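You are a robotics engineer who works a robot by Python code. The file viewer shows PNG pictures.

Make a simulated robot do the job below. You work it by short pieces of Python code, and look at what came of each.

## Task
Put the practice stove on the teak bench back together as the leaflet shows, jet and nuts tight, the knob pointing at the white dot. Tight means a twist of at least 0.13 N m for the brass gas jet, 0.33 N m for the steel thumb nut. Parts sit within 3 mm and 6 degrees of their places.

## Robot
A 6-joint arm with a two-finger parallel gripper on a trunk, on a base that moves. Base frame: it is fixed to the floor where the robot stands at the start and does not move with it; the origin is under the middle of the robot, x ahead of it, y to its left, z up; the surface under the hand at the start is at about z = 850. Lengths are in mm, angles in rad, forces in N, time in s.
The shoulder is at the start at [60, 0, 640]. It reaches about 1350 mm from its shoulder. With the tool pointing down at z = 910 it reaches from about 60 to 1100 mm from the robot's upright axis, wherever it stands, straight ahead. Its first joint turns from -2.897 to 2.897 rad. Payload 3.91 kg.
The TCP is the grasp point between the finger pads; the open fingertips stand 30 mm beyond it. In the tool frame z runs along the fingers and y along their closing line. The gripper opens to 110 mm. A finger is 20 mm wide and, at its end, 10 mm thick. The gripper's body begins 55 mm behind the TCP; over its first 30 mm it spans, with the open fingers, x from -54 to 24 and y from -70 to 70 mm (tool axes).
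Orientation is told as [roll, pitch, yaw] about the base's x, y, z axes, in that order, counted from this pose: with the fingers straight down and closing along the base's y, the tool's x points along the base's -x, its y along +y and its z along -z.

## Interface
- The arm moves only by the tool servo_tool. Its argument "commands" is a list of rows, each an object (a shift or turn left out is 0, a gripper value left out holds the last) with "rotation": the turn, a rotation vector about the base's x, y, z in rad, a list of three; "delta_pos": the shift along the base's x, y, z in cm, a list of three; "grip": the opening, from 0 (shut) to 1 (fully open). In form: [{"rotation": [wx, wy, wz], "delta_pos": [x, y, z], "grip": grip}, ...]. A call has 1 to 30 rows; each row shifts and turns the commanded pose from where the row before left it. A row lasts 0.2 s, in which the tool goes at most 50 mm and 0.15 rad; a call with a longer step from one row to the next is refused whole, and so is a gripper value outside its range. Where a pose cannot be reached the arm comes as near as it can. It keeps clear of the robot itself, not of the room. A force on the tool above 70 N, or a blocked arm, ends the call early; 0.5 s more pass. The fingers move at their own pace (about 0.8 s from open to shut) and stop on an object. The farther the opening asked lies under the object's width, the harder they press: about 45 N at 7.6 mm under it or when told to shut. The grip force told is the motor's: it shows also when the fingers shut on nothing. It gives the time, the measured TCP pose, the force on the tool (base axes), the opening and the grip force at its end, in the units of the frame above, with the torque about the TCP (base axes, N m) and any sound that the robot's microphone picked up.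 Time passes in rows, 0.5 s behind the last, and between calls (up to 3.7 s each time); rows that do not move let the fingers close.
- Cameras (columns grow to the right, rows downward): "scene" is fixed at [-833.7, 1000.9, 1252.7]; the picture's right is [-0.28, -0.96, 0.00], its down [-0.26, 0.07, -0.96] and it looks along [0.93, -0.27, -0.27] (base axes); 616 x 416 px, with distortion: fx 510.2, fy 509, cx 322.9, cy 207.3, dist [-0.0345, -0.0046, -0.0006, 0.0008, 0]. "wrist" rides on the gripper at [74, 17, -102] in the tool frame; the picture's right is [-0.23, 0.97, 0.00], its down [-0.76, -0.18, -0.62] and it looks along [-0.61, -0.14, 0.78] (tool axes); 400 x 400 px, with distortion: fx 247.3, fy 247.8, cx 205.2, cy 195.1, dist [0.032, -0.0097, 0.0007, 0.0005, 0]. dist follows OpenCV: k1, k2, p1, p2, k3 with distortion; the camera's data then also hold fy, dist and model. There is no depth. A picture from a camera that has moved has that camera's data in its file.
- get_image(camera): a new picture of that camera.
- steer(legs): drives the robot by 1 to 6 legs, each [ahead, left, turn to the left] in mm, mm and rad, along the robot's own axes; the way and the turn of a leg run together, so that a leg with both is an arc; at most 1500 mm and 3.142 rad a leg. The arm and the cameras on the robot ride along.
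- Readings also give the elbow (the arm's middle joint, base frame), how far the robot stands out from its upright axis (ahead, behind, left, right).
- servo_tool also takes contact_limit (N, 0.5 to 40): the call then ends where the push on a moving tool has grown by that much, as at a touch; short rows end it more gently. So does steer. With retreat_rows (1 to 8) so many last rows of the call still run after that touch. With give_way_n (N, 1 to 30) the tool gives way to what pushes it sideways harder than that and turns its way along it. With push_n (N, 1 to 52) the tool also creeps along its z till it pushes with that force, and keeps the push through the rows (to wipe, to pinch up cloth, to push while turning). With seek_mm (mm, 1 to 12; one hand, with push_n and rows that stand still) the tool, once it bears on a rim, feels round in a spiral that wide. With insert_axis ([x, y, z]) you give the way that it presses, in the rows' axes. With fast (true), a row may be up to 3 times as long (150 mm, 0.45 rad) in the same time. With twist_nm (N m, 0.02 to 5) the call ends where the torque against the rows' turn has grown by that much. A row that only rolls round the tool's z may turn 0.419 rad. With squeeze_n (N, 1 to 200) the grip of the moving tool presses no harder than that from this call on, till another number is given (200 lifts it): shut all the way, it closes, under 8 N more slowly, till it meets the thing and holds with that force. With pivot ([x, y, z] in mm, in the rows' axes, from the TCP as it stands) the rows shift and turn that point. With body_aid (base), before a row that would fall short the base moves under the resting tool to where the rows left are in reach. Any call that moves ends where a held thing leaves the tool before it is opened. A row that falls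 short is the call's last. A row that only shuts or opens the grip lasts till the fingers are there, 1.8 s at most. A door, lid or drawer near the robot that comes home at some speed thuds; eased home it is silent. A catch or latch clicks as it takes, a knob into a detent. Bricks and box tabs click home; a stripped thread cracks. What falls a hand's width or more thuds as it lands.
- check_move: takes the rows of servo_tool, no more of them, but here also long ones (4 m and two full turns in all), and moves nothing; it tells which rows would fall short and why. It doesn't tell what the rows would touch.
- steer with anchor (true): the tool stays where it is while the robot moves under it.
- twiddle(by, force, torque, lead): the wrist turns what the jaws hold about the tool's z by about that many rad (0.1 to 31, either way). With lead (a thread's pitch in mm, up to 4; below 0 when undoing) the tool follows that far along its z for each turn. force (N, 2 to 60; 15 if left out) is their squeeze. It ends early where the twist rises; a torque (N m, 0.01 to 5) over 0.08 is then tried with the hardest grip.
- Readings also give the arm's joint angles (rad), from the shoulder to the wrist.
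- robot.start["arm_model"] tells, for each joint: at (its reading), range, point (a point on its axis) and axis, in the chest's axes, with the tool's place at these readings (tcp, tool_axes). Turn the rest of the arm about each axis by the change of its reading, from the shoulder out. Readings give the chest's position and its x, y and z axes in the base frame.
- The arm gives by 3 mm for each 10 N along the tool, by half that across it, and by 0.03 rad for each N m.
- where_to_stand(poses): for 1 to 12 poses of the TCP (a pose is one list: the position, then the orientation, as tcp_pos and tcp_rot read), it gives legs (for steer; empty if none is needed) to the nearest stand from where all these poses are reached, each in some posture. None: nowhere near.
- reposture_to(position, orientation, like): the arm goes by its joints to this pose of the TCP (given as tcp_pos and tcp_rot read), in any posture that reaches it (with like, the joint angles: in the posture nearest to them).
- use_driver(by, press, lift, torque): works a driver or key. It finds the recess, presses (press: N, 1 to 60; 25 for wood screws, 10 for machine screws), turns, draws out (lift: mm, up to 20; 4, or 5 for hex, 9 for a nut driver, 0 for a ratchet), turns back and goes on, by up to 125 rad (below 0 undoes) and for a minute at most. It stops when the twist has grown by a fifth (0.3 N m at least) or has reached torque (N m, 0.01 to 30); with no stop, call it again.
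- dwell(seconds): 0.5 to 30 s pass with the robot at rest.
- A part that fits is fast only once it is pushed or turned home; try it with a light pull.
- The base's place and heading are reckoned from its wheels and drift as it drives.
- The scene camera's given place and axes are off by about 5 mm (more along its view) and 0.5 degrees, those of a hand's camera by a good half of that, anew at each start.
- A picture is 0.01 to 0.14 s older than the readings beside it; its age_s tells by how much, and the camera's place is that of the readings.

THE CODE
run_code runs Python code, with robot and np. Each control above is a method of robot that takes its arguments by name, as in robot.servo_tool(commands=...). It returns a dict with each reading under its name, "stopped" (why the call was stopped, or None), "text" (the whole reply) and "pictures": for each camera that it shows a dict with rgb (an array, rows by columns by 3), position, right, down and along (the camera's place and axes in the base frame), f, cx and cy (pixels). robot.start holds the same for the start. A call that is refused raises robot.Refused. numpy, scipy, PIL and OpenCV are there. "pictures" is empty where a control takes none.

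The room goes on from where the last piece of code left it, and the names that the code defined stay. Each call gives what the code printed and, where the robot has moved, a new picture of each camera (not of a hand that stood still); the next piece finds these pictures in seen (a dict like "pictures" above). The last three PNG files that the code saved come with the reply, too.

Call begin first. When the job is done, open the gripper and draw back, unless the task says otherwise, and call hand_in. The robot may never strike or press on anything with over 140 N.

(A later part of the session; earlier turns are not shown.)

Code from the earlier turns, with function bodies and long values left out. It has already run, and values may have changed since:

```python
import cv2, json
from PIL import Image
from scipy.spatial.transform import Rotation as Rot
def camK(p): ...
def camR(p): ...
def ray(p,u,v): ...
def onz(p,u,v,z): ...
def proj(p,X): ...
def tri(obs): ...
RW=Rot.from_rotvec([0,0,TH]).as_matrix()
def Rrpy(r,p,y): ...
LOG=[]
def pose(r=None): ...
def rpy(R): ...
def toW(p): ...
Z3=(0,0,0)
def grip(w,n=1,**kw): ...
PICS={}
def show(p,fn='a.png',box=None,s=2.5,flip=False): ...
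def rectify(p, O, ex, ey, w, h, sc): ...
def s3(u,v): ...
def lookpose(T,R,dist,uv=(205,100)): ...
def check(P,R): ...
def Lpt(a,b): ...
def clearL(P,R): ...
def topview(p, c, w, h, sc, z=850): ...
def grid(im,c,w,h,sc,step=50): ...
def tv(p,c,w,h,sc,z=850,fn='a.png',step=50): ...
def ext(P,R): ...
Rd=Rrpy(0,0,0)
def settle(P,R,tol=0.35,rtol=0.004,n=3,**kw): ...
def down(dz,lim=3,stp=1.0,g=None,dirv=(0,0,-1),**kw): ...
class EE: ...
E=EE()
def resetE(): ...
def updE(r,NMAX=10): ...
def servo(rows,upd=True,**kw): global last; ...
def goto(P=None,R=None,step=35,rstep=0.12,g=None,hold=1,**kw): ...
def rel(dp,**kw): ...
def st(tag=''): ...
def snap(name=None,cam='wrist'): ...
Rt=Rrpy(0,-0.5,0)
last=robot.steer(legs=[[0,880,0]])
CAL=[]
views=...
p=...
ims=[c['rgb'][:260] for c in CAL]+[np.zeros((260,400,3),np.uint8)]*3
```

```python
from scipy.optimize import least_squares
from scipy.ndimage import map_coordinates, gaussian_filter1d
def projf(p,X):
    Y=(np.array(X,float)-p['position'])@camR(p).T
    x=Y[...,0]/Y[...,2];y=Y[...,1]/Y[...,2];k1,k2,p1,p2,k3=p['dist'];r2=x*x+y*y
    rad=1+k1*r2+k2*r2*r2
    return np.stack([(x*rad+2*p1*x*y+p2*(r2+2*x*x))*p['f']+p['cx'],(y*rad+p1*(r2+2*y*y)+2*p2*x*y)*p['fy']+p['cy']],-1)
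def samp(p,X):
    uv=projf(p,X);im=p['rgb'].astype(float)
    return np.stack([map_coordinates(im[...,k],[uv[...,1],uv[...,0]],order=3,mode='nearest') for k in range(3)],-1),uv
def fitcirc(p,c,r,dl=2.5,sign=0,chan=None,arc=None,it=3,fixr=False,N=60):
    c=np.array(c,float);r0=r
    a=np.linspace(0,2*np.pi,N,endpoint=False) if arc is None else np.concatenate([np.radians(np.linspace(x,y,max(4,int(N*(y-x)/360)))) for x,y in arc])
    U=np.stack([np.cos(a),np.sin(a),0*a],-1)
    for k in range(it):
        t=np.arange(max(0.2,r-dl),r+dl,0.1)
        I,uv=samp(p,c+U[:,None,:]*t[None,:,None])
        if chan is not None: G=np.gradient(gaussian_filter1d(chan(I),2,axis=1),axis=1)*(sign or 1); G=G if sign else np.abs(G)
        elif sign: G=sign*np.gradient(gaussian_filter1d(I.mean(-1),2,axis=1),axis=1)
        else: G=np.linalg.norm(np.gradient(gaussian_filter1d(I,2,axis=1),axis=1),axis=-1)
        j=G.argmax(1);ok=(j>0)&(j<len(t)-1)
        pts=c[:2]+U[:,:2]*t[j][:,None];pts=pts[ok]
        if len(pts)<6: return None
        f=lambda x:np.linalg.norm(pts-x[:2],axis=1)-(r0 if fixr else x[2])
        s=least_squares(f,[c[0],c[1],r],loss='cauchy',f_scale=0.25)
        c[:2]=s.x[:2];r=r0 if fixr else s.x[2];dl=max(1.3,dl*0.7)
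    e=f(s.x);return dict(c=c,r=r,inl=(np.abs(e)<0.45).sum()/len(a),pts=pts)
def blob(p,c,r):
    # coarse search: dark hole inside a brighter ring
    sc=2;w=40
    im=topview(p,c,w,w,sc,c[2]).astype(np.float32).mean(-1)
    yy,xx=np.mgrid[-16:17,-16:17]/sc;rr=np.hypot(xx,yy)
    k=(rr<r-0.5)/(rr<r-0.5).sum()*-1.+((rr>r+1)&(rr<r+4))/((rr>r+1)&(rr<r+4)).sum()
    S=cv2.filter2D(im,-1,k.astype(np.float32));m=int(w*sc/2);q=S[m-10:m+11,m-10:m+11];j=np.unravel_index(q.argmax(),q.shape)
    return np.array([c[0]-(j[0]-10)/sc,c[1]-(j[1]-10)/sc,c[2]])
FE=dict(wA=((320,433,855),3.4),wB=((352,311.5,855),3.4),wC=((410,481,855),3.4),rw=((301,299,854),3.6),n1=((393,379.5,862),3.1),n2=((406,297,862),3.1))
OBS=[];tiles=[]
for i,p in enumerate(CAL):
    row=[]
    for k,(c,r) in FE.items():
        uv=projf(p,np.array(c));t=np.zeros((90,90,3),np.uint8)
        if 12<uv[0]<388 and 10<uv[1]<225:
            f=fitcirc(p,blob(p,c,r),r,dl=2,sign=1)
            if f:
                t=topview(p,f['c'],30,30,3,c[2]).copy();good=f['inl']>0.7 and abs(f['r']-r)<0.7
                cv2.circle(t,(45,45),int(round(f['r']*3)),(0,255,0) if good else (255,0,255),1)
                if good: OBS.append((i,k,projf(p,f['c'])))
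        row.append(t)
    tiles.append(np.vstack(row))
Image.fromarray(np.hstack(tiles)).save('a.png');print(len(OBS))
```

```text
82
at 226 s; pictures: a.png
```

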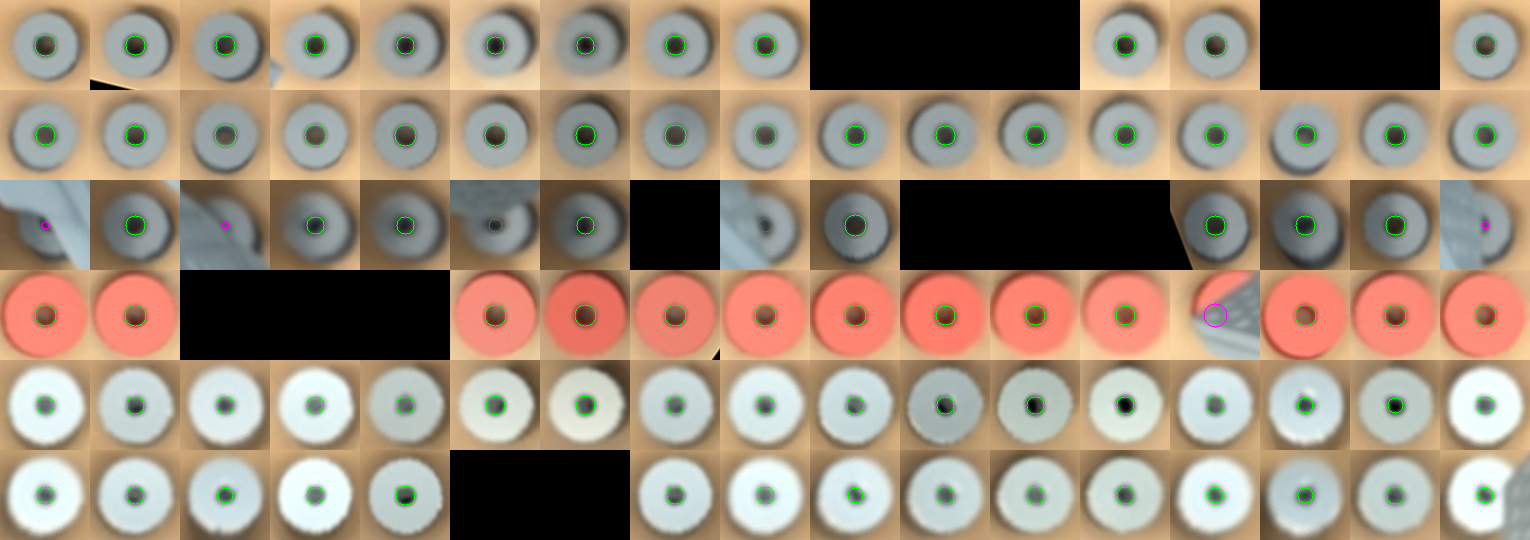

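```python
keys=list(FE)
def vR(a,b,y): return Rot.from_euler('xy',[a,b]).as_matrix()@Rrpy(0,0,y)
CMDP=[(np.array(P,float),vR(a,b,y)) for P,a,b,y in views]
CT0=np.mean([p['tcp'][1].T@(p['position']-p['tcp'][0]) for p in CAL],0)
CR0=Rot.from_matrix([p['tcp'][1].T@camR(p).T for p in CAL]).mean().as_matrix();print(CT0)
def mk(p,P,R,ct,cr):
    q=dict(p);M=R@cr;q['position']=P+R@ct;q['right'],q['down'],q['along']=M.T;return q
AM=robot.start['arm_model']
def FK(q):
    P=np.array(AM['tcp'],float);R=np.array(AM['tool_axes']).T
    for j in range(6,-1,-1):
        ax=np.array(AM['axis'][j]);
        if np.linalg.norm(ax)<.5: continue
        Q=Rot.from_rotvec(ax/np.linalg.norm(ax)*(q[j]-AM['at'][j])).as_matrix();o=np.array(AM['point'][j])
        P=o+Q@(P-o);R=Q@R
    C=np.array(last['chest axes']).T
    u,s,vt=np.linalg.svd(C@R)
    return RW.T@(np.array(last['chest position'])+C@P),RW.T@u@vt
def solve(PS,verbose=True):
    def f(x):
        ct=CT0+x[:3];cr=Rot.from_rotvec(x[3:6]).as_matrix()@CR0;X=x[6:].reshape(-1,3)
        cams=[mk(CAL[i],*PS[i],ct,cr) for i in range(len(CAL))]
        return np.concatenate([projf(cams[i],X[keys.index(k)])-uv for i,k,uv in OBS])
    s=least_squares(f,np.r_[np.zeros(6),np.ravel([FE[k][0] for k in keys])])
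    print('rms',np.sqrt(np.mean(s.fun**2)).round(3),s.x[:3].round(2),s.x[3:6].round(4));
    if verbose: print(s.x[6:].reshape(-1,3).round(1).tolist())
    return s
H={'cmd':CMDP,'read':[p['tcp'] for p in CAL],'cam':[(p['position']-camR(p).T@CR0.T@CT0,camR(p).T@CR0.T) for p in CAL],
'cmdP readR':[(c[0],p['tcp'][1]) for c,p in zip(CMDP,CAL)],'fk':[FK(p['q']) for p in CAL]}
for k,v in H.items(): print(k);solve(v)
for i in range(17): print(i,(H['fk'][i][0]-CMDP[i][0]).round(1),Rot.from_matrix(H['fk'][i][1]@CMDP[i][1].T).as_rotvec().round(4),Rot.from_matrix(H['read'][i][1]@CMDP[i][1].T).as_rotvec().round(4))
```

```text
[  73.534   17.607 -102.112]
cmd
rms 0.702 [ 6.47  6.73 -4.59] [ 0.022 -0.008  0.005]
[[318.5, 435.0, 855.5], [351.0, 310.2, 855.8], [409.5, 483.0, 857.1], [299.2, 297.2, 855.0], [391.3, 379.6, 862.8], [406.0, 296.3, 863.1]]
read
rms 0.428 [ 2.06  2.31 -1.11] [ 0.009  0.004 -0.007]
[[318.5, 433.4, 854.5], [351.8, 310.9, 854.6], [408.3, 483.1, 853.9], [300.7, 297.4, 853.2], [390.9, 379.6, 861.4], [406.0, 298.0, 861.7]]
cam
rms 0.633 [ 3.98  3.87 -5.51] [0.009 0.001 0.005]
[[318.3, 435.7, 855.0], [350.5, 310.8, 855.4], [409.7, 484.4, 855.4], [298.7, 298.0, 854.9], [391.1, 380.1, 862.3], [405.7, 296.7, 862.0]]
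cmdP readR
rms 0.589 [ 5.31  5.   -3.12] [ 0.015 -0.005  0.004]
[[318.6, 434.7, 855.2], [351.0, 310.6, 855.4], [409.3, 482.9, 856.1], [299.5, 297.8, 854.7], [391.0, 379.6, 862.4], [405.4, 296.9, 862.8]]
fk
rms 0.344 [ 3.94  3.19 -4.53] [ 0.008 -0.001  0.003]
[[315.4, 433.4, 857.4], [347.9, 309.0, 857.5], [406.3, 481.3, 858.3], [296.3, 296.1, 856.4], [388.1, 378.0, 864.5], [402.5, 295.2, 864.5]]
0 [-4.8 -1.1  0.6] [ 0.002 -0.003  0.001] [ 0.003 -0.    -0.001]
1 [-4.6 -3.1  1.5] [ 0.001 -0.002 -0.004] [ 0.     0.001 -0.003]
2 [-3.3 -1.3  2.6] [-0.002 -0.002  0.005] [-0.003  0.001  0.005]
3 [-3.8 -2.6  1.6] [ 0.    -0.003  0.001] [ 0.    -0.001  0.001]
4 [-3.7 -2.1  0.9] [-0.001  0.001  0.001] [-0.003  0.006  0.003]
5 [-3.4 -2.1  1.6] [ 0.003 -0.005  0.002] [ 0.002 -0.001  0.001]
6 [-3.4 -1.3  2. ] [ 0.003 -0.004  0.001] [ 0.001 -0.002  0.   ]
7 [-3.3 -1.2  1.7] [ 0.007 -0.004 -0.003] [ 0.005 -0.002 -0.002]
8 [-3.1 -2.   1.3] [-0.001 -0.006 -0.003] [-0.001 -0.004 -0.002]
9 [-3.7 -2.   0.6] [0.005 0.002 0.002] [0.006 0.003 0.002]
10 [-2.7 -1.3  1.1] [ 0.003  0.005 -0.006] [ 0.001  0.004 -0.004]
11 [-2.5 -1.   2.5] [ 0.003 -0.002 -0.005] [ 0.001  0.002 -0.007]
12 [-2.9 -1.2  0.9] [0.007 0.004 0.   ] [0.006 0.005 0.   ]
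13 [-3.7 -1.   3. ] [-0.003 -0.002 -0.   ] [-0.002  0.002  0.001]
14 [-4.2 -2.   2.2] [-0.001 -0.    -0.   ] [-0.002  0.001 -0.001]
15 [-4.2 -2.8  2.7] [-0.006 -0.005  0.003] [-0.005 -0.001 -0.   ]
16 [-4.4 -1.6  2.4] [-0.003 -0.005  0.001] [-0.006 -0.     0.001]
at 226 s; pictures: none, as the robot has not moved
```

```python
import re,ast
def parse(t):
    d={}
    for l in t.split('\n'):
        if ': ' in l:
            k,v=l.split(': ',1)
            try: d[k]=ast.literal_eval(v)
            except Exception: pass
    return d
D=[parse(t) for t in LOG]
print(len(D))
for d in D[-8:]: print(d['chest position'],d['chest axes'],d['robot x, y, heading'],d['elbow'])
for d in D[3:6]+D[50:53]: print(d['chest position'],d['chest axes'],d['robot x, y, heading'],d['elbow'])
```

```text
103
[-263.6, 468.5, 638.8] [[0.9354, 0.3537, -0.002], [-0.3537, 0.9354, 0.0005], [0.002, 0.0003, 1.0]] [-322.4, 451.6, 0.362] [-332.3, 469.7, 1232.0]
[-263.5, 468.5, 638.7] [[0.9354, 0.3537, -0.0021], [-0.3537, 0.9354, 0.0005], [0.0021, 0.0003, 1.0]] [-322.4, 451.6, 0.362] [-328.4, 472.9, 1230.0]
[-263.6, 468.5, 638.8] [[0.9354, 0.3536, -0.002], [-0.3536, 0.9354, 0.0005], [0.0021, 0.0003, 1.0]] [-322.4, 451.6, 0.362] [-328.8, 468.8, 1232.9]
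[-263.7, 468.5, 638.8] [[0.9354, 0.3537, -0.0018], [-0.3537, 0.9354, 0.0004], [0.0018, 0.0002, 1.0]] [-322.4, 451.6, 0.362] [-366.5, 481.8, 1225.8]
[-263.8, 468.5, 638.8] [[0.9354, 0.3536, -0.0017], [-0.3536, 0.9354, 0.0004], [0.0018, 0.0002, 1.0]] [-322.4, 451.6, 0.362] [-366.5, 481.4, 1226.5]
[-263.3, 468.7, 639.1] [[0.9354, 0.3537, -0.0012], [-0.3537, 0.9354, 0.0002], [0.0012, 0.0003, 1.0]] [-322.4, 451.6, 0.362] [-429.4, 500.2, 1210.7]
[-264.5, 468.0, 639.0] [[0.9354, 0.3537, -0.0027], [-0.3537, 0.9354, 0.0006], [0.0027, 0.0004, 1.0]] [-322.4, 451.6, 0.362] [-248.2, 469.2, 1236.6]
[-264.9, 468.0, 639.1] [[0.9354, 0.3536, -0.0019], [-0.3536, 0.9354, 0.0003], [0.0019, 0.0004, 1.0]] [-322.4, 451.6, 0.362] [-355.3, 464.3, 1229.2]
[-262.5, 489.3, 639.1] [[0.9414, 0.3373, -0.0035], [-0.3373, 0.9414, 0.0002], [0.0033, 0.001, 1.0]] [-323.2, 470.1, 0.347] [-176.9, 511.0, 1228.7]
[-263.1, 489.3, 639.4] [[0.9414, 0.3373, -0.0031], [-0.3373, 0.9414, 0.0002], [0.0029, 0.0009, 1.0]] [-323.2, 470.1, 0.347] [-231.0, 498.1, 1232.2]
[-263.2, 489.5, 639.4] [[0.9414, 0.3373, -0.003], [-0.3373, 0.9414, -0.0002], [0.0028, 0.0012, 1.0]] [-323.2, 470.1, 0.347] [-236.0, 501.4, 1235.6]
[38.6, -345.5, 639.1] [[0.9383, 0.3458, -0.0028], [-0.3458, 0.9383, 0.0009], [0.003, 0.0002, 1.0]] [-19.9, -363.6, 0.351] [87.8, -347.9, 1234.0]
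[38.7, -345.2, 639.9] [[0.9383, 0.3458, -0.0035], [-0.3458, 0.9383, 0.001], [0.0036, 0.0003, 1.0]] [-19.9, -363.6, 0.351] [159.4, -349.8, 1221.5]
[38.9, -345.1, 639.8] [[0.9383, 0.3458, -0.0038], [-0.3458, 0.9383, 0.001], [0.0039, 0.0004, 1.0]] [-19.9, -363.6, 0.351] [198.4, -346.2, 1214.2]
at 226 s; pictures: none, as the robot has not moved
```

```python
JI=[0,1,3,4,5,6]
AX0=np.array(AM['axis'],float)[JI];PT0=np.array(AM['point'],float)[JI];AT=np.array(AM['at'])[JI]
def orth(M):
    u,s,vt=np.linalg.svd(M);return u@vt
TR0=orth(np.array(AM['tool_axes']).T)
def FKc(Q,x):
    Q=np.atleast_2d(Q)[:,JI];n=len(Q)
    ax=AX0+x[:18].reshape(6,3)*0.003;ax/=np.linalg.norm(ax,axis=1)[:,None];pt=PT0+x[18:36].reshape(6,3)*3
    P=np.tile(np.array(AM['tcp'])+x[36:39]*4,(n,1));R=np.tile(Rot.from_rotvec(x[39:42]*0.004).as_matrix()@TR0,(n,1,1))
    dq=Q-AT
    # gravity sag terms
    dq=dq.copy();dq[:,1]+=0.002*(x[42]*np.sin(Q[:,1])+x[43]*np.sin(Q[:,1]+Q[:,2]));dq[:,2]+=0.002*x[44]*np.sin(Q[:,1]+Q[:,2])
    for j in range(5,-1,-1):
        M=Rot.from_rotvec(ax[j]*dq[:,j:j+1]).as_matrix()
        P=pt[j]+np.einsum('nij,nj->ni',M,P-pt[j]);R=M@R
    return P,R
def fitFK():
    global XK
    D=[parse(t) for t in LOG];D=[d for d in D if np.linalg.norm(d['force'])<3.5]
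    Q=np.array([d['joint angles'] for d in D]);C=np.array([orth(np.array(d['chest axes']).T) for d in D]);O=np.array([d['chest position'] for d in D])
    Pm=np.einsum('nji,nj->ni',C,np.array([d['tcp_pos'] for d in D])-O);Rm=np.transpose(C,(0,2,1))@np.array([Rrpy(*d['tcp_rot']) for d in D])
    def f(x):
        P,R=FKc(Q,x)
        return np.r_[((P-Pm)/0.6).ravel(),(Rot.from_matrix(R@np.transpose(Rm,(0,2,1))).as_rotvec()/0.0012).ravel(),x]
    s=least_squares(f,np.zeros(45));XK=s.x;n=len(D)
    print(n,'pos sd',(s.fun[:3*n].reshape(-1,3)*0.6).std(0),'rot sd',(s.fun[3*n:6*n].reshape(-1,3)*0.0012).std(0),'max x',np.abs(XK).max())
fitFK()
def fk(d=None):
    d=d or last
    P,R=FKc(np.array(d['joint angles']),XK);C=orth(np.array(d['chest axes']).T)
    return RW.T@(np.array(d['chest position'])+C@P[0]),RW.T@C@R[0]
D=[parse(t) for t in LOG]
for p in CAL:
    p['d']=[d for d in D if np.allclose(d['joint angles'],p['q'])][-1]
H['fk2']=[fk(p['d']) for p in CAL]
s=solve(H['fk2'])
for i in range(17): print(i,(H['fk2'][i][0]-CMDP[i][0]).round(1),(H['read'][i][0]-H['fk2'][i][0]).round(1),(H['cam'][i][0]-H['fk2'][i][0]).round(1))
```

```text
103 pos sd [0.724 0.825 0.838] rot sd [0.001 0.001 0.001] max x 1.192975582155105
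rms 0.57 [ 4.5   1.96 -4.7 ] [ 0.005 -0.002 -0.005]
[[318.2, 434.7, 855.0], [351.7, 310.1, 855.7], [408.9, 483.2, 856.4], [300.1, 296.9, 854.7], [391.4, 379.6, 862.6], [406.4, 296.8, 862.9]]
0 [-1.2  1.3 -1.1] [ 0.2 -1.5  0.1] [ 0.2 -0.8  2.3]
1 [-0.1 -2.4 -0.4] [-0.1  1.2 -0.9] [-0.4  1.5 -0.4]
2 [ 0.3 -0.   1.3] [-0.6 -0.2 -0.2] [-1.2 -0.1 -0.8]
3 [ 0.2 -1.5 -0.1] [ 0.3  1.4 -0.4] [-1.1 -0.1 -0.7]
4 [ 0.3 -0.9 -0.7] [-0.3  0.8  0.9] [-0.3  2.5  0.9]
5 [ 0.7 -0.7  0. ] [-0.1 -0.4 -0.3] [-1.4  1.6  0.5]
6 [ 1.1 -0.   0.3] [-0.9  0.1  0.1] [-1.8  1.1  0.4]
7 [0.6 0.  0. ] [0.  0.2 1.2] [-0.9  0.3 -0.6]
8 [ 1.  -0.8 -0.4] [-0.3  0.5  0.8] [0.4 0.5 0.9]
9 [-0.  -0.9 -0.9] [-0.   1.6  0.4] [-0.8  1.5 -0. ]
10 [ 1.1 -0.2 -0.6] [0.9 0.1 0.1] [-0.   0.7  1.5]
11 [1.2 0.3 0.9] [-0.2  0.2 -0.1] [-1.1  0.3 -0.7]
12 [ 0.6  0.4 -0.8] [-0.3 -0.2  0.3] [-0.   0.6  0.2]
13 [-0.3  0.3  1.7] [ 0.3 -0.4 -0.5] [ 0.2  0.8 -1.4]
14 [-0.3 -0.6  1.3] [-1.6  1.8 -0.5] [-1.   0.3 -1. ]
15 [-1.  -2.1  0.8] [0.8 1.1 0. ] [0.3 1.5 0.2]
16 [-2.1 -0.6  1.2] [ 1.1 -0.3 -0.5] [ 1.1  0.3 -0.2]
at 226 s; pictures: none, as the robot has not moved
```

```python
Dc=[p['d'] for p in CAL]
for d in Dc: print(d['chest position'],d['chest axes'][2])
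Om=np.mean([d['chest position'] for d in Dc],0);Cm=np.mean([d['chest axes'] for d in Dc],0)
def fkv(d,useO,useC,X=None):
    P,R=FKc(np.array(d['joint angles']),XK if X is None else X);C=orth(np.array(d['chest axes'] if useC else Cm).T)
    return RW.T@(np.array(d['chest position'] if useO else Om)+C@P[0]),RW.T@C@R[0]
for X in (None,np.zeros(45)):
  for o in(0,1):
    for c in(0,1):
        print(X is None,o,c,end=' ');solve([fkv(d,o,c,X) for d in Dc],False)
```

```text
[-264.1, 469.7, 638.6] [0.0019, 0.0003, 1.0]
[-263.3, 468.5, 638.7] [0.0026, 0.0002, 1.0]
[-263.8, 468.5, 638.8] [0.0016, 0.0003, 1.0]
[-263.6, 468.6, 638.7] [0.0021, 0.0003, 1.0]
[-263.6, 468.5, 638.8] [0.002, 0.0003, 1.0]
[-263.6, 468.6, 638.8] [0.002, 0.0003, 1.0]
[-263.4, 468.5, 638.7] [0.0023, 0.0002, 1.0]
[-263.6, 468.6, 638.8] [0.0019, 0.0004, 1.0]
[-263.6, 468.6, 638.8] [0.002, 0.0003, 1.0]
[-263.6, 468.5, 638.8] [0.002, 0.0003, 1.0]
[-263.5, 468.5, 638.7] [0.0021, 0.0003, 1.0]
[-263.6, 468.5, 638.8] [0.0021, 0.0003, 1.0]
[-263.7, 468.5, 638.8] [0.0018, 0.0002, 1.0]
[-263.8, 468.5, 638.8] [0.0018, 0.0002, 1.0]
[-263.3, 468.7, 639.1] [0.0012, 0.0003, 1.0]
[-264.5, 468.0, 639.0] [0.0027, 0.0004, 1.0]
[-264.9, 468.0, 639.1] [0.0019, 0.0004, 1.0]
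True 0 0 rms 0.347 [ 4.08  3.31 -4.45] [ 0.008 -0.001  0.004]
True 0 1 rms 0.36 [ 4.05  3.27 -4.35] [ 0.008 -0.001  0.003]
True 1 0 rms 0.562 [ 4.54  1.99 -4.8 ] [ 0.005 -0.002 -0.004]
True 1 1 rms 0.57 [ 4.5   1.96 -4.7 ] [ 0.005 -0.002 -0.005]
False 0 0 rms 0.344 [ 3.94  3.19 -4.53] [ 0.008 -0.001  0.003]
False 0 1 rms 0.355 [ 3.91  3.15 -4.43] [ 0.008 -0.001  0.002]
False 1 0 rms 0.555 [ 4.39  1.87 -4.88] [ 0.005 -0.002 -0.004]
False 1 1 rms 0.563 [ 4.35  1.84 -4.78] [ 0.006 -0.002 -0.005]
at 226 s; pictures: none, as the robot has not moved
```

```python
F0=[fkv(d,0,0) for d in Dc]
def blend(A,B,wp,wr): return [(a[0]*(1-wp)+b[0]*wp,Rot.from_rotvec(Rot.from_matrix(b[1]@a[1].T).as_rotvec()*wr).as_matrix()@a[1]) for a,b in zip(A,B)]
for wp in(0,0.3,0.5,0.7,1):
    for wr in(0,0.3,0.6):
        print(wp,wr,end=' ');solve(blend(F0,H['read'],wp,wr),False)
def bundle(PS,sp=0.35,sr=0.0008,spx=0.15):
    n=len(CAL)
    def f(x):
        ct=CT0+x[:3];cr=Rot.from_rotvec(x[3:6]*0.001).as_matrix()@CR0;X=x[6:24].reshape(-1,3);V=x[24:].reshape(n,6)
        cams=[mk(CAL[i],PS[i][0]+V[i,:3]*sp,Rot.from_rotvec(V[i,3:]*sr).as_matrix()@PS[i][1],ct,cr) for i in range(n)]
        return np.r_[np.concatenate([projf(cams[i],X[keys.index(k)])-uv for i,k,uv in OBS])/spx,V.ravel(),x[:3]/3,x[3:6]/5]
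    s=least_squares(f,np.r_[np.zeros(6),np.ravel([FE[k][0] for k in keys]),np.zeros(6*n)])
    cov=np.linalg.inv(s.jac.T@s.jac)
    print('px rms',(s.fun[:2*len(OBS)]*spx).std().round(3),'V sd',s.x[24:].reshape(n,6).std(0).round(2),s.x[:6].round(2),'+-',np.sqrt(np.diag(cov))[:6].round(2));print(s.x[6:24].reshape(-1,3).round(1).tolist())
    return s
s=bundle(blend(F0,H['read'],0.4,0.3))
print((s.x[24:].reshape(-1,6)[:,:3]*0.35).round(2))
```

```text
0 0 rms 0.347 [ 4.08  3.31 -4.45] [ 0.008 -0.001  0.004]
0 0.3 rms 0.344 [ 4.24  3.14 -4.58] [ 0.007 -0.002  0.002]
0 0.6 rms 0.351 [ 4.39  2.98 -4.72] [ 0.007 -0.002  0.001]
0.3 0 rms 0.279 [ 3.26  3.17 -3.25] [0.008 0.001 0.002]
0.3 0.3 rms 0.278 [ 3.41  3.01 -3.39] [0.008 0.001 0.001]
0.3 0.6 rms 0.29 [ 3.57  2.85 -3.53] [ 0.008  0.    -0.001]
0.5 0 rms 0.271 [ 2.74  3.08 -2.48] [0.009 0.002 0.001]
0.5 0.3 rms 0.272 [ 2.89  2.91 -2.61] [ 0.009  0.002 -0.   ]
0.5 0.6 rms 0.285 [ 3.05  2.75 -2.75] [ 0.009  0.002 -0.002]
0.7 0 rms 0.298 [ 2.23  2.98 -1.72] [0.009 0.004 0.   ]
0.7 0.3 rms 0.3 [ 2.39  2.82 -1.86] [ 0.009  0.003 -0.002]
0.7 0.6 rms 0.313 [ 2.55  2.66 -2.  ] [ 0.009  0.003 -0.003]
1 0 rms 0.385 [ 1.52  2.84 -0.62] [ 0.01   0.006 -0.002]
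1 0.3 rms 0.388 [ 1.68  2.68 -0.76] [ 0.01   0.005 -0.003]
1 0.6 rms 0.4 [ 1.84  2.52 -0.9 ] [ 0.009  0.005 -0.005]
px rms 0.071 V sd [0.55 0.67 0.62 0.24 0.22 0.42] [ 3.18  2.09 -2.21  5.38  0.41  0.1 ] +- [0.41 0.4  0.89 1.11 1.16 2.86]
[[318.8, 434.0, 855.0], [351.4, 310.7, 855.0], [409.2, 482.6, 855.0], [300.2, 297.7, 854.0], [391.2, 379.3, 861.8], [405.8, 297.1, 861.8]]
[[-0.08 -0.27  0.13]
 [-0.17  0.27  0.02]
 [ 0.   -0.48 -0.25]
 [-0.32 -0.08 -0.34]
 [-0.03  0.2   0.08]
 [-0.34  0.3  -0.06]
 [ 0.3   0.01 -0.11]
 [-0.15  0.13  0.15]
 [ 0.12 -0.39 -0.09]
 [ 0.2  -0.14  0.21]
 [ 0.26  0.35  0.19]
 [-0.2   0.02 -0.03]
 [ 0.12 -0.15  0.35]
 [-0.14 -0.09 -0.4 ]
 [ 0.11  0.24 -0.22]
 [ 0.09 -0.06  0.01]
 [ 0.23  0.14  0.38]]
at 226 s; pictures: none, as the robot has not moved
```

```python
CT=CT0+s.x[:3];CR=Rot.from_rotvec(s.x[3:6]*0.001).as_matrix()@CR0
FEAT={k:v for k,v in zip(keys,s.x[6:24].reshape(-1,3))}
def act(d=None):
    d=d or last
    return blend([fkv(d,0,0)],[pose(d)],0.4,0.3)[0]
def snap(name=None):
    r=robot.get_image(camera='wrist');p=toW(r['pictures']['wrist'])
    P,R=act();p=mk(p,P,R,CT,CR);p['tcp']=(P,R);p['w']=last['width']
    if name: PICS[name]=p
    return p
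def st(tag=''):
    r=last;P,R=act(r)
    extra=[l for l in r['text'].split('\n') if not any(l.startswith(k) for k in('clock','tcp_','force:','moment','width','gripper_force','joint a','elbow','robot x','stands','chest','joints allow'))]
    print(tag,'E',E.P.round(1),'| act',P.round(2),rpy(R).round(3),'F',(RW.T@np.array(r['force'])).round(1),'M',(RW.T@np.array(r['moment'])).round(2),'w',r['width'],'gf',r['gripper_force'],'j7',r['joint angles'][-1],[e[:200] for e in extra])
T=np.array([400,400,990.])
goto(T,Rd)
def rep(): 
    a=fkv(last,0,0);b=pose();print((a[0]-T).round(2),rpy(a[1]).round(4),(b[0]-T).round(2),last['joint angles'],last['chest position'])
rep()
for dp in [(0,0,0),(0.4,0,0),(0.4,0,0),(0.4,0,0),(0.4,0,0),(-0.4,0,0),(-0.4,0,0),(-0.4,0,0),(-0.4,0,0),(0,0.5,0),(0,0.5,0),(0,0.5,0),(0,-0.5,0),(0,-0.5,0),(0,-0.5,0),(0,0,-5),(0,0,-5),(0,0,-5),(0,0,5),(0,0,5),(0,0,5)]:
    servo([(dp,Z3,None),(Z3,Z3,None)],upd=False);print(dp,end=' ');rep()
```

```text
[-0.56  1.78  0.68] [-0.003 -0.001 -0.   ] [0.21 2.32 1.8 ] [0.284, -0.134, 0.0, 1.855, -0.003, 1.417, -0.246] [-264.8, 468.0, 639.0]
(0, 0, 0) [-0.56  1.78  0.68] [-0.003 -0.001 -0.   ] [0.43 2.35 1.4 ] [0.284, -0.134, 0.0, 1.855, -0.003, 1.417, -0.246] [-264.7, 468.0, 639.0]
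(0.4, 0, 0) [-0.67 -0.32  0.67] [-0.003 -0.003 -0.   ] [0.43 1.09 0.1 ] [0.288, -0.134, 0.0, 1.855, -0.003, 1.415, -0.25] [-264.7, 468.0, 639.0]
(0.4, 0, 0) [-0.1  -0.47  0.71] [-0.003 -0.003 -0.   ] [-0.72  0.21 -0.3 ] [0.288, -0.133, 0.0, 1.854, -0.003, 1.415, -0.25] [-264.6, 468.0, 639.0]
(0.4, 0, 0) [-0.1  -0.47  0.71] [-0.003 -0.003 -0.   ] [-0.81  0.24 -0.1 ] [0.288, -0.133, 0.0, 1.854, -0.003, 1.415, -0.25] [-264.7, 468.0, 639.0]
(0.4, 0, 0) [ 1.05 -0.76  0.77] [-0.003 -0.003 -0.   ] [1.97 0.36 0.5 ] [0.288, -0.131, 0.0, 1.852, -0.003, 1.415, -0.25] [-264.7, 468.0, 639.0]
(-0.4, 0, 0) [ 1.25 -0.81  0.77] [-0.004 -0.004 -0.   ] [ 1.85 -0.02  0.1 ] [0.288, -0.131, 0.0, 1.852, -0.003, 1.414, -0.25] [-264.7, 468.0, 639.0]
(-0.4, 0, 0) [ 0.78 -0.69 -0.33] [-0.003 -0.002 -0.   ] [1.43 0.01 0.5 ] [0.288, -0.131, 0.0, 1.854, -0.003, 1.414, -0.25] [-264.7, 468.0, 639.0]
(-0.4, 0, 0) [-0.39 -1.46  0.16] [-0.004 -0.003 -0.001] [ 1.05 -0.81  0.6 ] [0.29, -0.133, 0.0, 1.855, -0.003, 1.414, -0.251] [-264.7, 468.0, 639.0]
(-0.4, 0, 0) [-0.13 -0.46  0.16] [-0.003 -0.003 -0.   ] [-0.52  0.77 -0.8 ] [0.288, -0.133, 0.0, 1.855, -0.003, 1.414, -0.25] [-264.7, 468.0, 639.0]
(0, 0.5, 0) [-0.13 -0.46  0.16] [-0.003 -0.003 -0.   ] [-0.49  0.87 -0.8 ] [0.288, -0.133, 0.0, 1.855, -0.003, 1.414, -0.25] [-264.7, 468.0, 639.0]
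(0, 0.5, 0) [-0.13 -0.46  0.16] [-0.003 -0.003 -0.   ] [-0.49  0.87 -0.8 ] [0.288, -0.133, 0.0, 1.855, -0.003, 1.414, -0.25] [-264.7, 468.0, 639.0]
(0, 0.5, 0) [-0.16  1.68  0.67] [-0.003 -0.003 -0.   ] [-0.11  1.37  1.4 ] [0.284, -0.134, 0.0, 1.855, -0.003, 1.415, -0.246] [-264.7, 468.0, 639.0]
(0, -0.5, 0) [-0.08  0.59  0.16] [-0.003 -0.002 -0.   ] [1.09 0.87 0.3 ] [0.286, -0.133, 0.0, 1.855, -0.003, 1.415, -0.248] [-264.7, 468.0, 639.0]
(0, -0.5, 0) [-0.49 -0.36  0.71] [-0.003 -0.001 -0.   ] [ 0.17 -0.93  1.9 ] [0.288, -0.133, 0.0, 1.854, -0.003, 1.417, -0.25] [-264.7, 468.0, 639.0]
(0, -0.5, 0) [-0.49 -0.36  0.71] [-0.003 -0.001 -0.   ] [ 0.26 -0.97  1.9 ] [0.288, -0.133, 0.0, 1.854, -0.003, 1.417, -0.25] [-264.7, 468.0, 639.0]
(0, 0, -5) [ 0.26 -1.62 -4.16] [-0.003 -0.002 -0.001] [ 0.64 -0.14 -4.3 ] [0.29, -0.131, 0.0, 1.861, -0.003, 1.407, -0.251] [-264.7, 468.0, 639.0]
(0, 0, -5) [-0.37 -1.46 -9.62] [-0.003 -0.001 -0.001] [ 0.39 -0.9  -7.8 ] [0.29, -0.131, 0.0, 1.871, -0.003, 1.398, -0.251] [-264.7, 468.0, 639.0]
(0, 0, -5) [  0.6   -0.64 -14.48] [-0.003 -0.001  0.   ] [  0.61   0.39 -14.5 ] [0.288, -0.129, 0.0, 1.878, -0.003, 1.389, -0.25] [-264.7, 468.0, 639.0]
(0, 0, 5) [-0.78 -0.29 -8.59] [-0.003 -0.003  0.   ] [ 0.83 -0.21 -9.5 ] [0.288, -0.133, 0.0, 1.871, -0.003, 1.398, -0.25] [-264.7, 468.0, 639.0]
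(0, 0, 5) [-0.48 -0.37 -4.76] [-0.004 -0.003  0.001] [-0.43  0.74 -4.1 ] [0.288, -0.133, 0.0, 1.864, -0.003, 1.405, -0.251] [-264.7, 468.0, 639.0]
(0, 0, 5) [-0.13 -0.46  0.16] [-0.003 -0.003 -0.   ] [-0.59 -0.68 -0.4 ] [0.288, -0.133, 0.0, 1.855, -0.003, 1.414, -0.25] [-264.7, 468.0, 639.0]
at 239 s; pictures: scene, wrist
```

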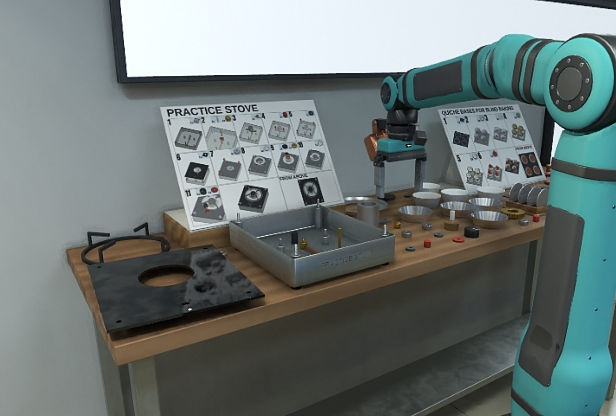

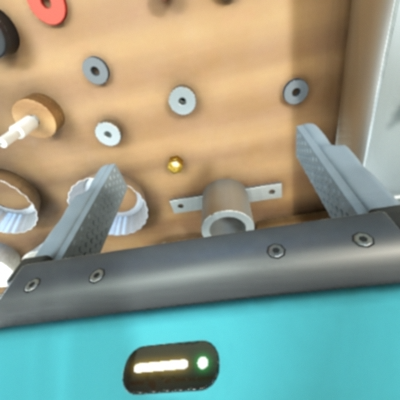

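```python
_fkv=fkv
def fkv(d,useO,useC,X=None):
    d=dict(d);d['joint angles']=np.radians(np.round(np.degrees(d['joint angles']),1));return _fkv(d,useO,useC,X)
SV=[]
goto((400,500,1020),Rd)
for P,a,b,y in [((440,636,990),0,0,0),((440,636,990),0,0,1.4),((430,636,990),0,0,-1.4),((400,636,985),0,-0.3,0)]:
    R=vR(a,b,y);goto(P,R,rstep=0.14,hold=2);SV.append(snap());print(ext(E.P,E.R))
ims=[cv2.resize(c['rgb'][:260],None,fx=2,fy=2,interpolation=cv2.INTER_CUBIC) for c in SV]
Image.fromarray(np.vstack([np.hstack(ims[i:i+2]) for i in range(0,4,2)])).save('a.png')
```

```text
(array([ 340.,  566., 1026.]), array([ 547.,  706., 1130.]))
(array([ 367.,  537., 1026.]), array([ 518.,  748., 1130.]))
(array([ 357.,  524., 1026.]), array([ 508.,  740., 1130.]))
(array([ 270.,  566., 1030.]), array([ 476.,  706., 1146.]))
at 252 s; pictures: scene, wrist, a.png
```

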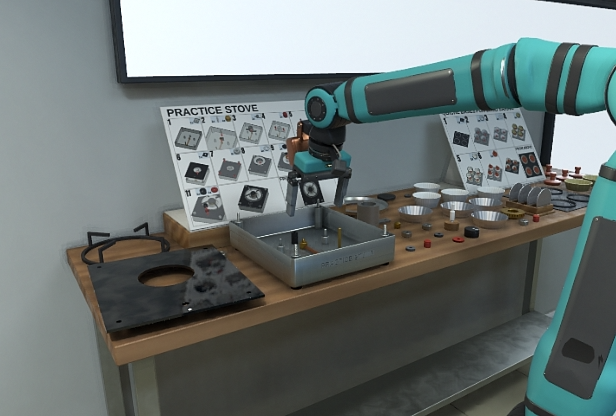

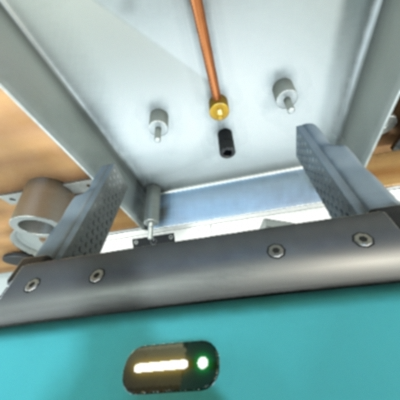

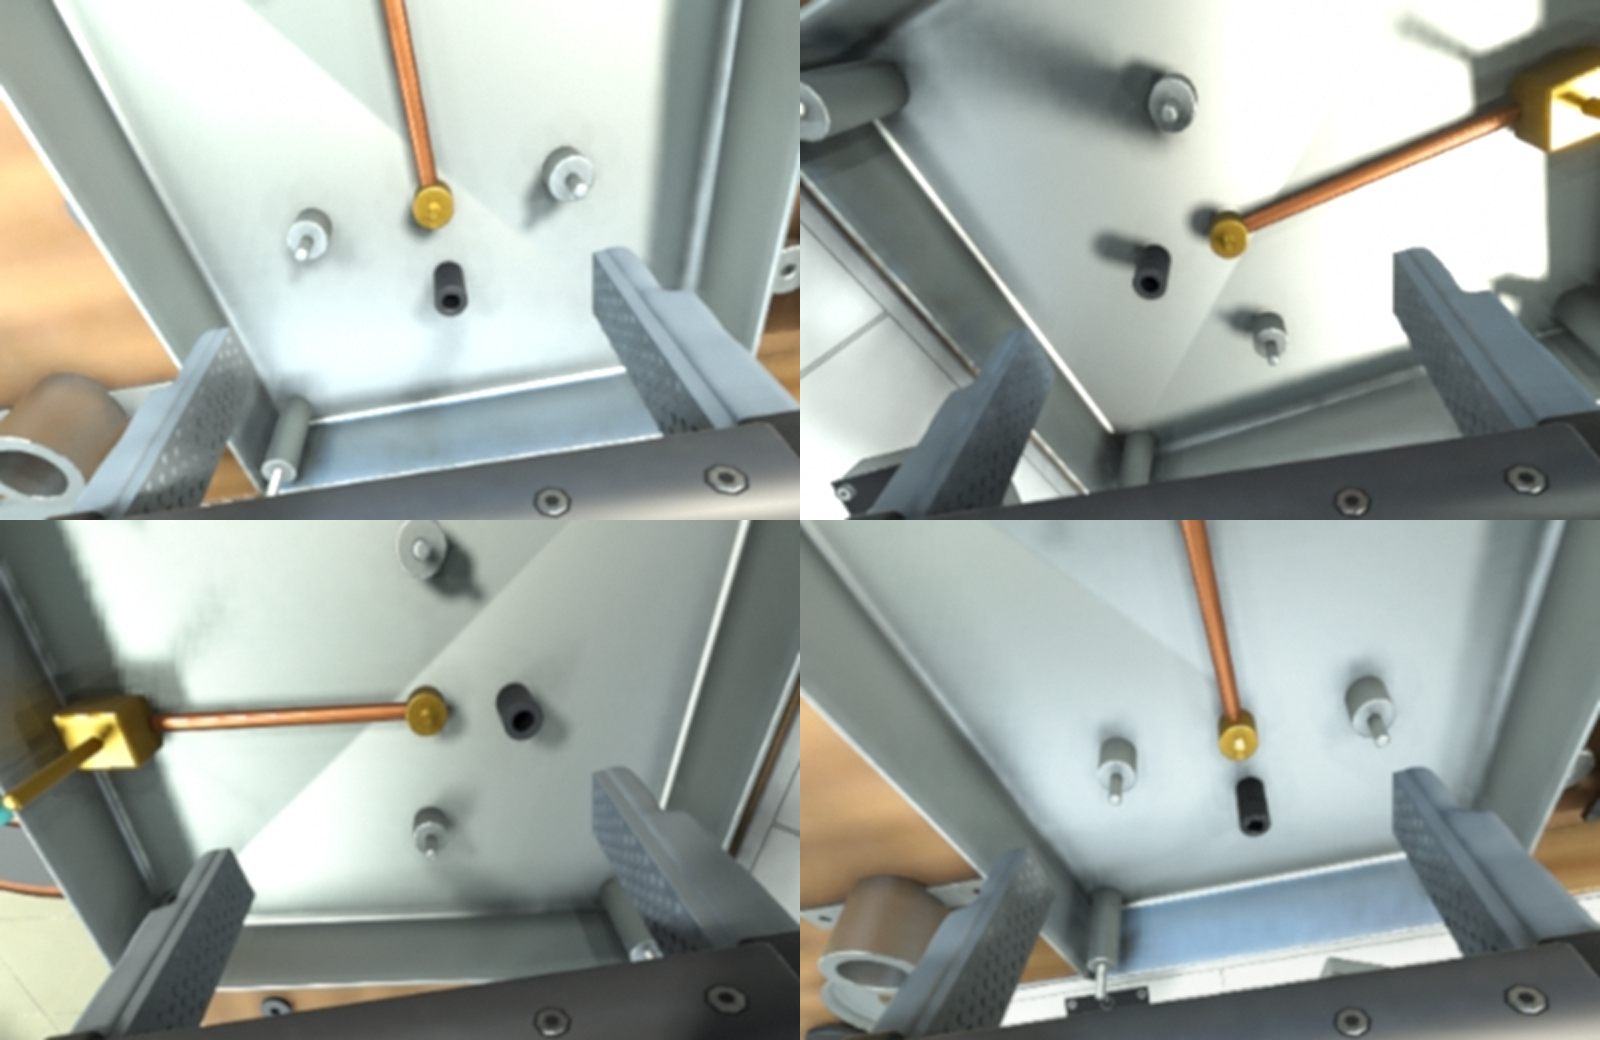

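```python
def h2(i,x,y): return (SV[i],(x-800*(i%2)+.5)/2-.5,(y-520*(i//2)+.5)/2-.5)
for n,o in dict(sock=[(0,451,299),(1,1150,283),(2,521,720),(3,1255,823)],jetboss=[(0,433,208),(1,1228,239),(2,427,714),(3,1239,741)],jettip=[(0,435,213),(1,1227,244),(2,428,718),(3,1240,749)],
  Ltip=[(0,579,188),(1,1169,116),(2,420,551),(3,1383,740)],Rtip=[(0,302,254),(1,1273,358),(2,432,853),(3,1116,799)],Lboss=[(0,571,180),(1,1171,108),(2,421,549),(3,1373,716)],Rboss=[(0,307,241),(1,1270,343),(2,430,837),(3,1117,775)]).items():
    X,e=tri([h2(*t) for t in o]);print(n,X.round(1),e)
def multi(ps,c,w,sc,zs,fn='a.png',marks=()):
    rows=[]
    for z in zs:
        row=[]
        for p in ps:
            t=topview(p,c,w,w,sc,z).copy();m=int(round(w*sc/2))
            for r in marks:
                for a in np.arange(0,360,15): t[int(round(m+r*sc*np.sin(np.radians(a)))),int(round(m+r*sc*np.cos(np.radians(a))))]=(255,0,255)
            t[m-2:m+3,m]=(0,255,0);t[m,m-2:m+3]=(0,255,0);row.append(t)
        rows.append(np.hstack(row))
    im=np.vstack(rows)
    if fn: Image.fromarray(im).save(fn)
    return im
```

```text
sock [474.9 645.2 887.7] [array([-0.3,  0.2]), array([ 0.2, -0.2]), array([ 0.1, -0.2]), array([0.2, 0. ])]
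jetboss [436.7 645.2 873.4] [array([ 0.2, -0.1]), array([-0.1, -0.3]), array([-0.2, -0. ]), array([0.1, 0.2])]
jettip [437.2 645.3 878.6] [array([-0.4, -0. ]), array([ 0.1, -0.2]), array([-0. , -0.3]), array([0.4, 0.3])]
Ltip [435.  673.6 893.2] [array([-37.7,   8.1]), array([43. , 96.7]), array([ 0.1, 49.8]), array([-36.5,   6.3])]
Rtip [415.7 622.8 961.6] [array([23.7,  2.4]), array([  0., -49.]), array([-31.6,  10.6]), array([33.8, 38.9])]
Lboss [435.6 673.5 878.2] [array([-36.1,   6.8]), array([40.5, 93.1]), array([ 0.2, 46.6]), array([-34.4,   7.6])]
Rboss [415.2 623.4 952.7] [array([23.4,  1.6]), array([  1.3, -47.3]), array([-30.4,  10.4]), array([33.6, 39.7])]
at 252 s; pictures: none, as the robot has not moved
```

```python
T3={}
for n,o in dict(Ltip=[(0,579,188),(1,1273,358),(2,420,551),(3,1383,740)],Rtip=[(0,302,254),(1,1169,116),(2,432,853),(3,1116,799)],Lboss=[(0,571,180),(1,1270,343),(2,421,549),(3,1373,716)],Rboss=[(0,307,241),(1,1171,108),(2,430,837),(3,1117,775)]).items():
    X,e=tri([h2(*t) for t in o]);print(n,X.round(1),e);T3[n]=X
ims=[multi(SV,(474.9,645.2),30,10,[887.7],None,(3.7,7)),multi(SV,(436.8,645.2),30,10,[873.4],None,(9,)),multi(SV,(436.8,645.2),30,10,[880],None,(3,))]
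Image.fromarray(np.vstack(ims)).save('a.png')
```

```text
Ltip [436.1 702.5 893.6] [array([-0.1,  0.8]), array([0.2, 0.3]), array([-0.2, -0. ]), array([-0.3, -0.6])]
Rtip [436.6 587.7 893.6] [array([0.2, 0.3]), array([-0. , -0.5]), array([-0.3, -0.2]), array([0. , 0.2])]
Lboss [436.6 702.7 878.6] [array([-0.5, -0.3]), array([-0.1, -0.4]), array([-0.1, -0.7]), array([0.4, 0.7])]
Rboss [436.5 587.4 878.3] [array([ 0.4, -0.3]), array([ 0.4, -0.9]), array([ 0.3, -0.1]), array([0. , 0.6])]
at 252 s; pictures: a.png
```

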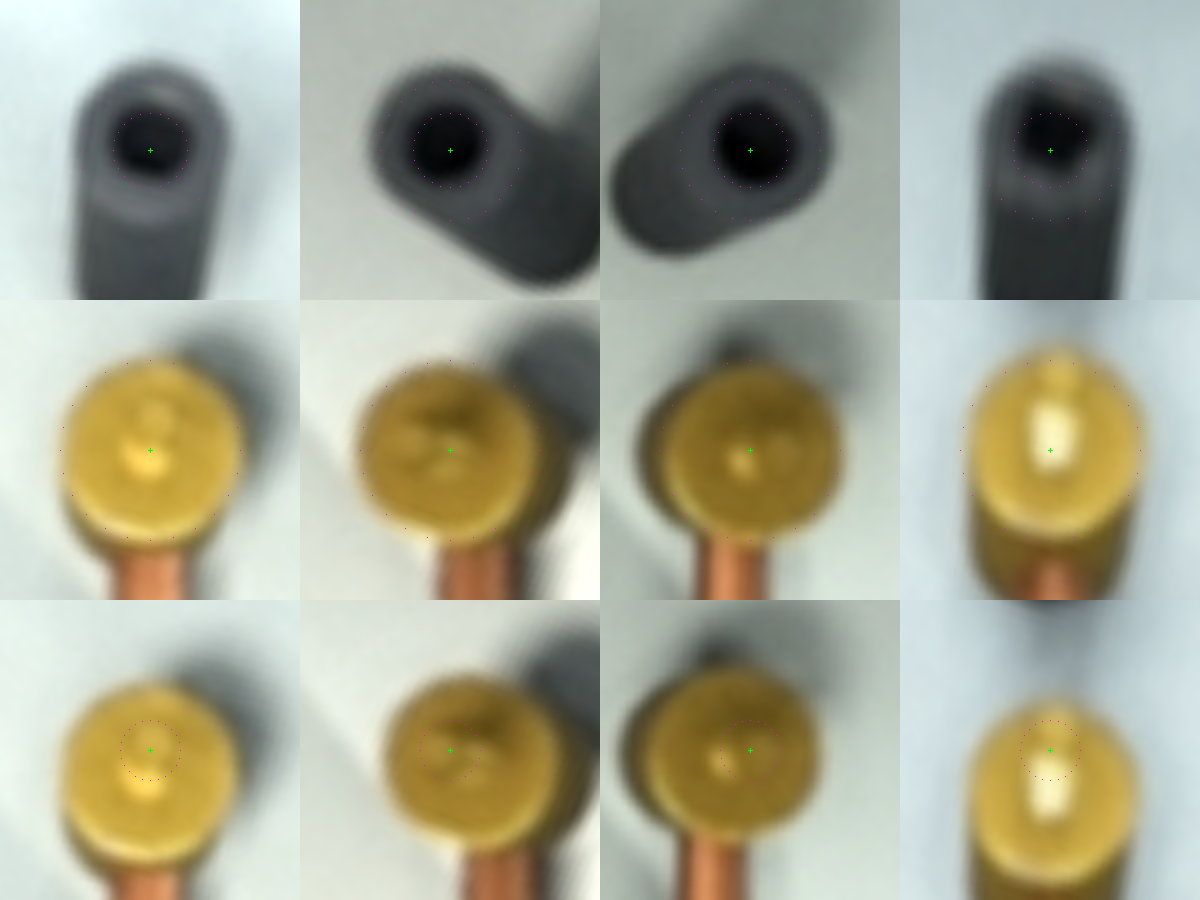

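```python
CAL2=[mk(p,*act(p['d']),CT,CR) for p in CAL]
def side(p,c,z0,z1,w,sc,label=True):
    v=np.array([c[0],c[1],0])-p['position'];v[2]=0;v/=np.linalg.norm(v);ex=np.array([v[1],-v[0],0])
    t=rectify(p,np.array([c[0],c[1],z1])-ex*w/2,ex,(0,0,-1),w,z1-z0,sc).copy()
    t[::6,int(round(w*sc/2))]=(0,255,0)
    for z in np.arange(np.ceil(z0/5)*5,z1,5):
        y=int(round((z1-z)*sc));cv2.line(t,(0,y),(8,y),(0,255,255),1)
        if z%10==0: cv2.putText(t,'%d'%z,(9,y+4),0,0.4,(0,0,255),1)
    return t
goto((360,420,1000),Rd);goto((330,244,975),vR(0,-0.6,0),hold=2);I1=snap('I1')
goto((372,290,975),vR(-0.6,0,-1.57),hold=2);I2=snap('I2');st()
show(I1,'a0.png',box=(100,0,300,200),s=5);show(I2,'a1.png',box=(100,0,300,200),s=5)
Image.fromarray(np.hstack([side(p,(372,244),845,935,46,7) for p in (I1,I2,CAL2[11],CAL2[14])])).save('a2.png')
```

```text
E [372.  290.  975.1] | act [371.5  289.02 975.2 ] [ 0.005 -0.597 -1.577] F [ 0.9  0.3 -0.1] M [0.03 0.05 0.  ] w 109.8 gf 0.1 j7 1.503 ['mean force: [-0.67, 0.15, 0.03]']
at 260 s; pictures: scene, wrist, a0.png, a1.png, a2.png
```

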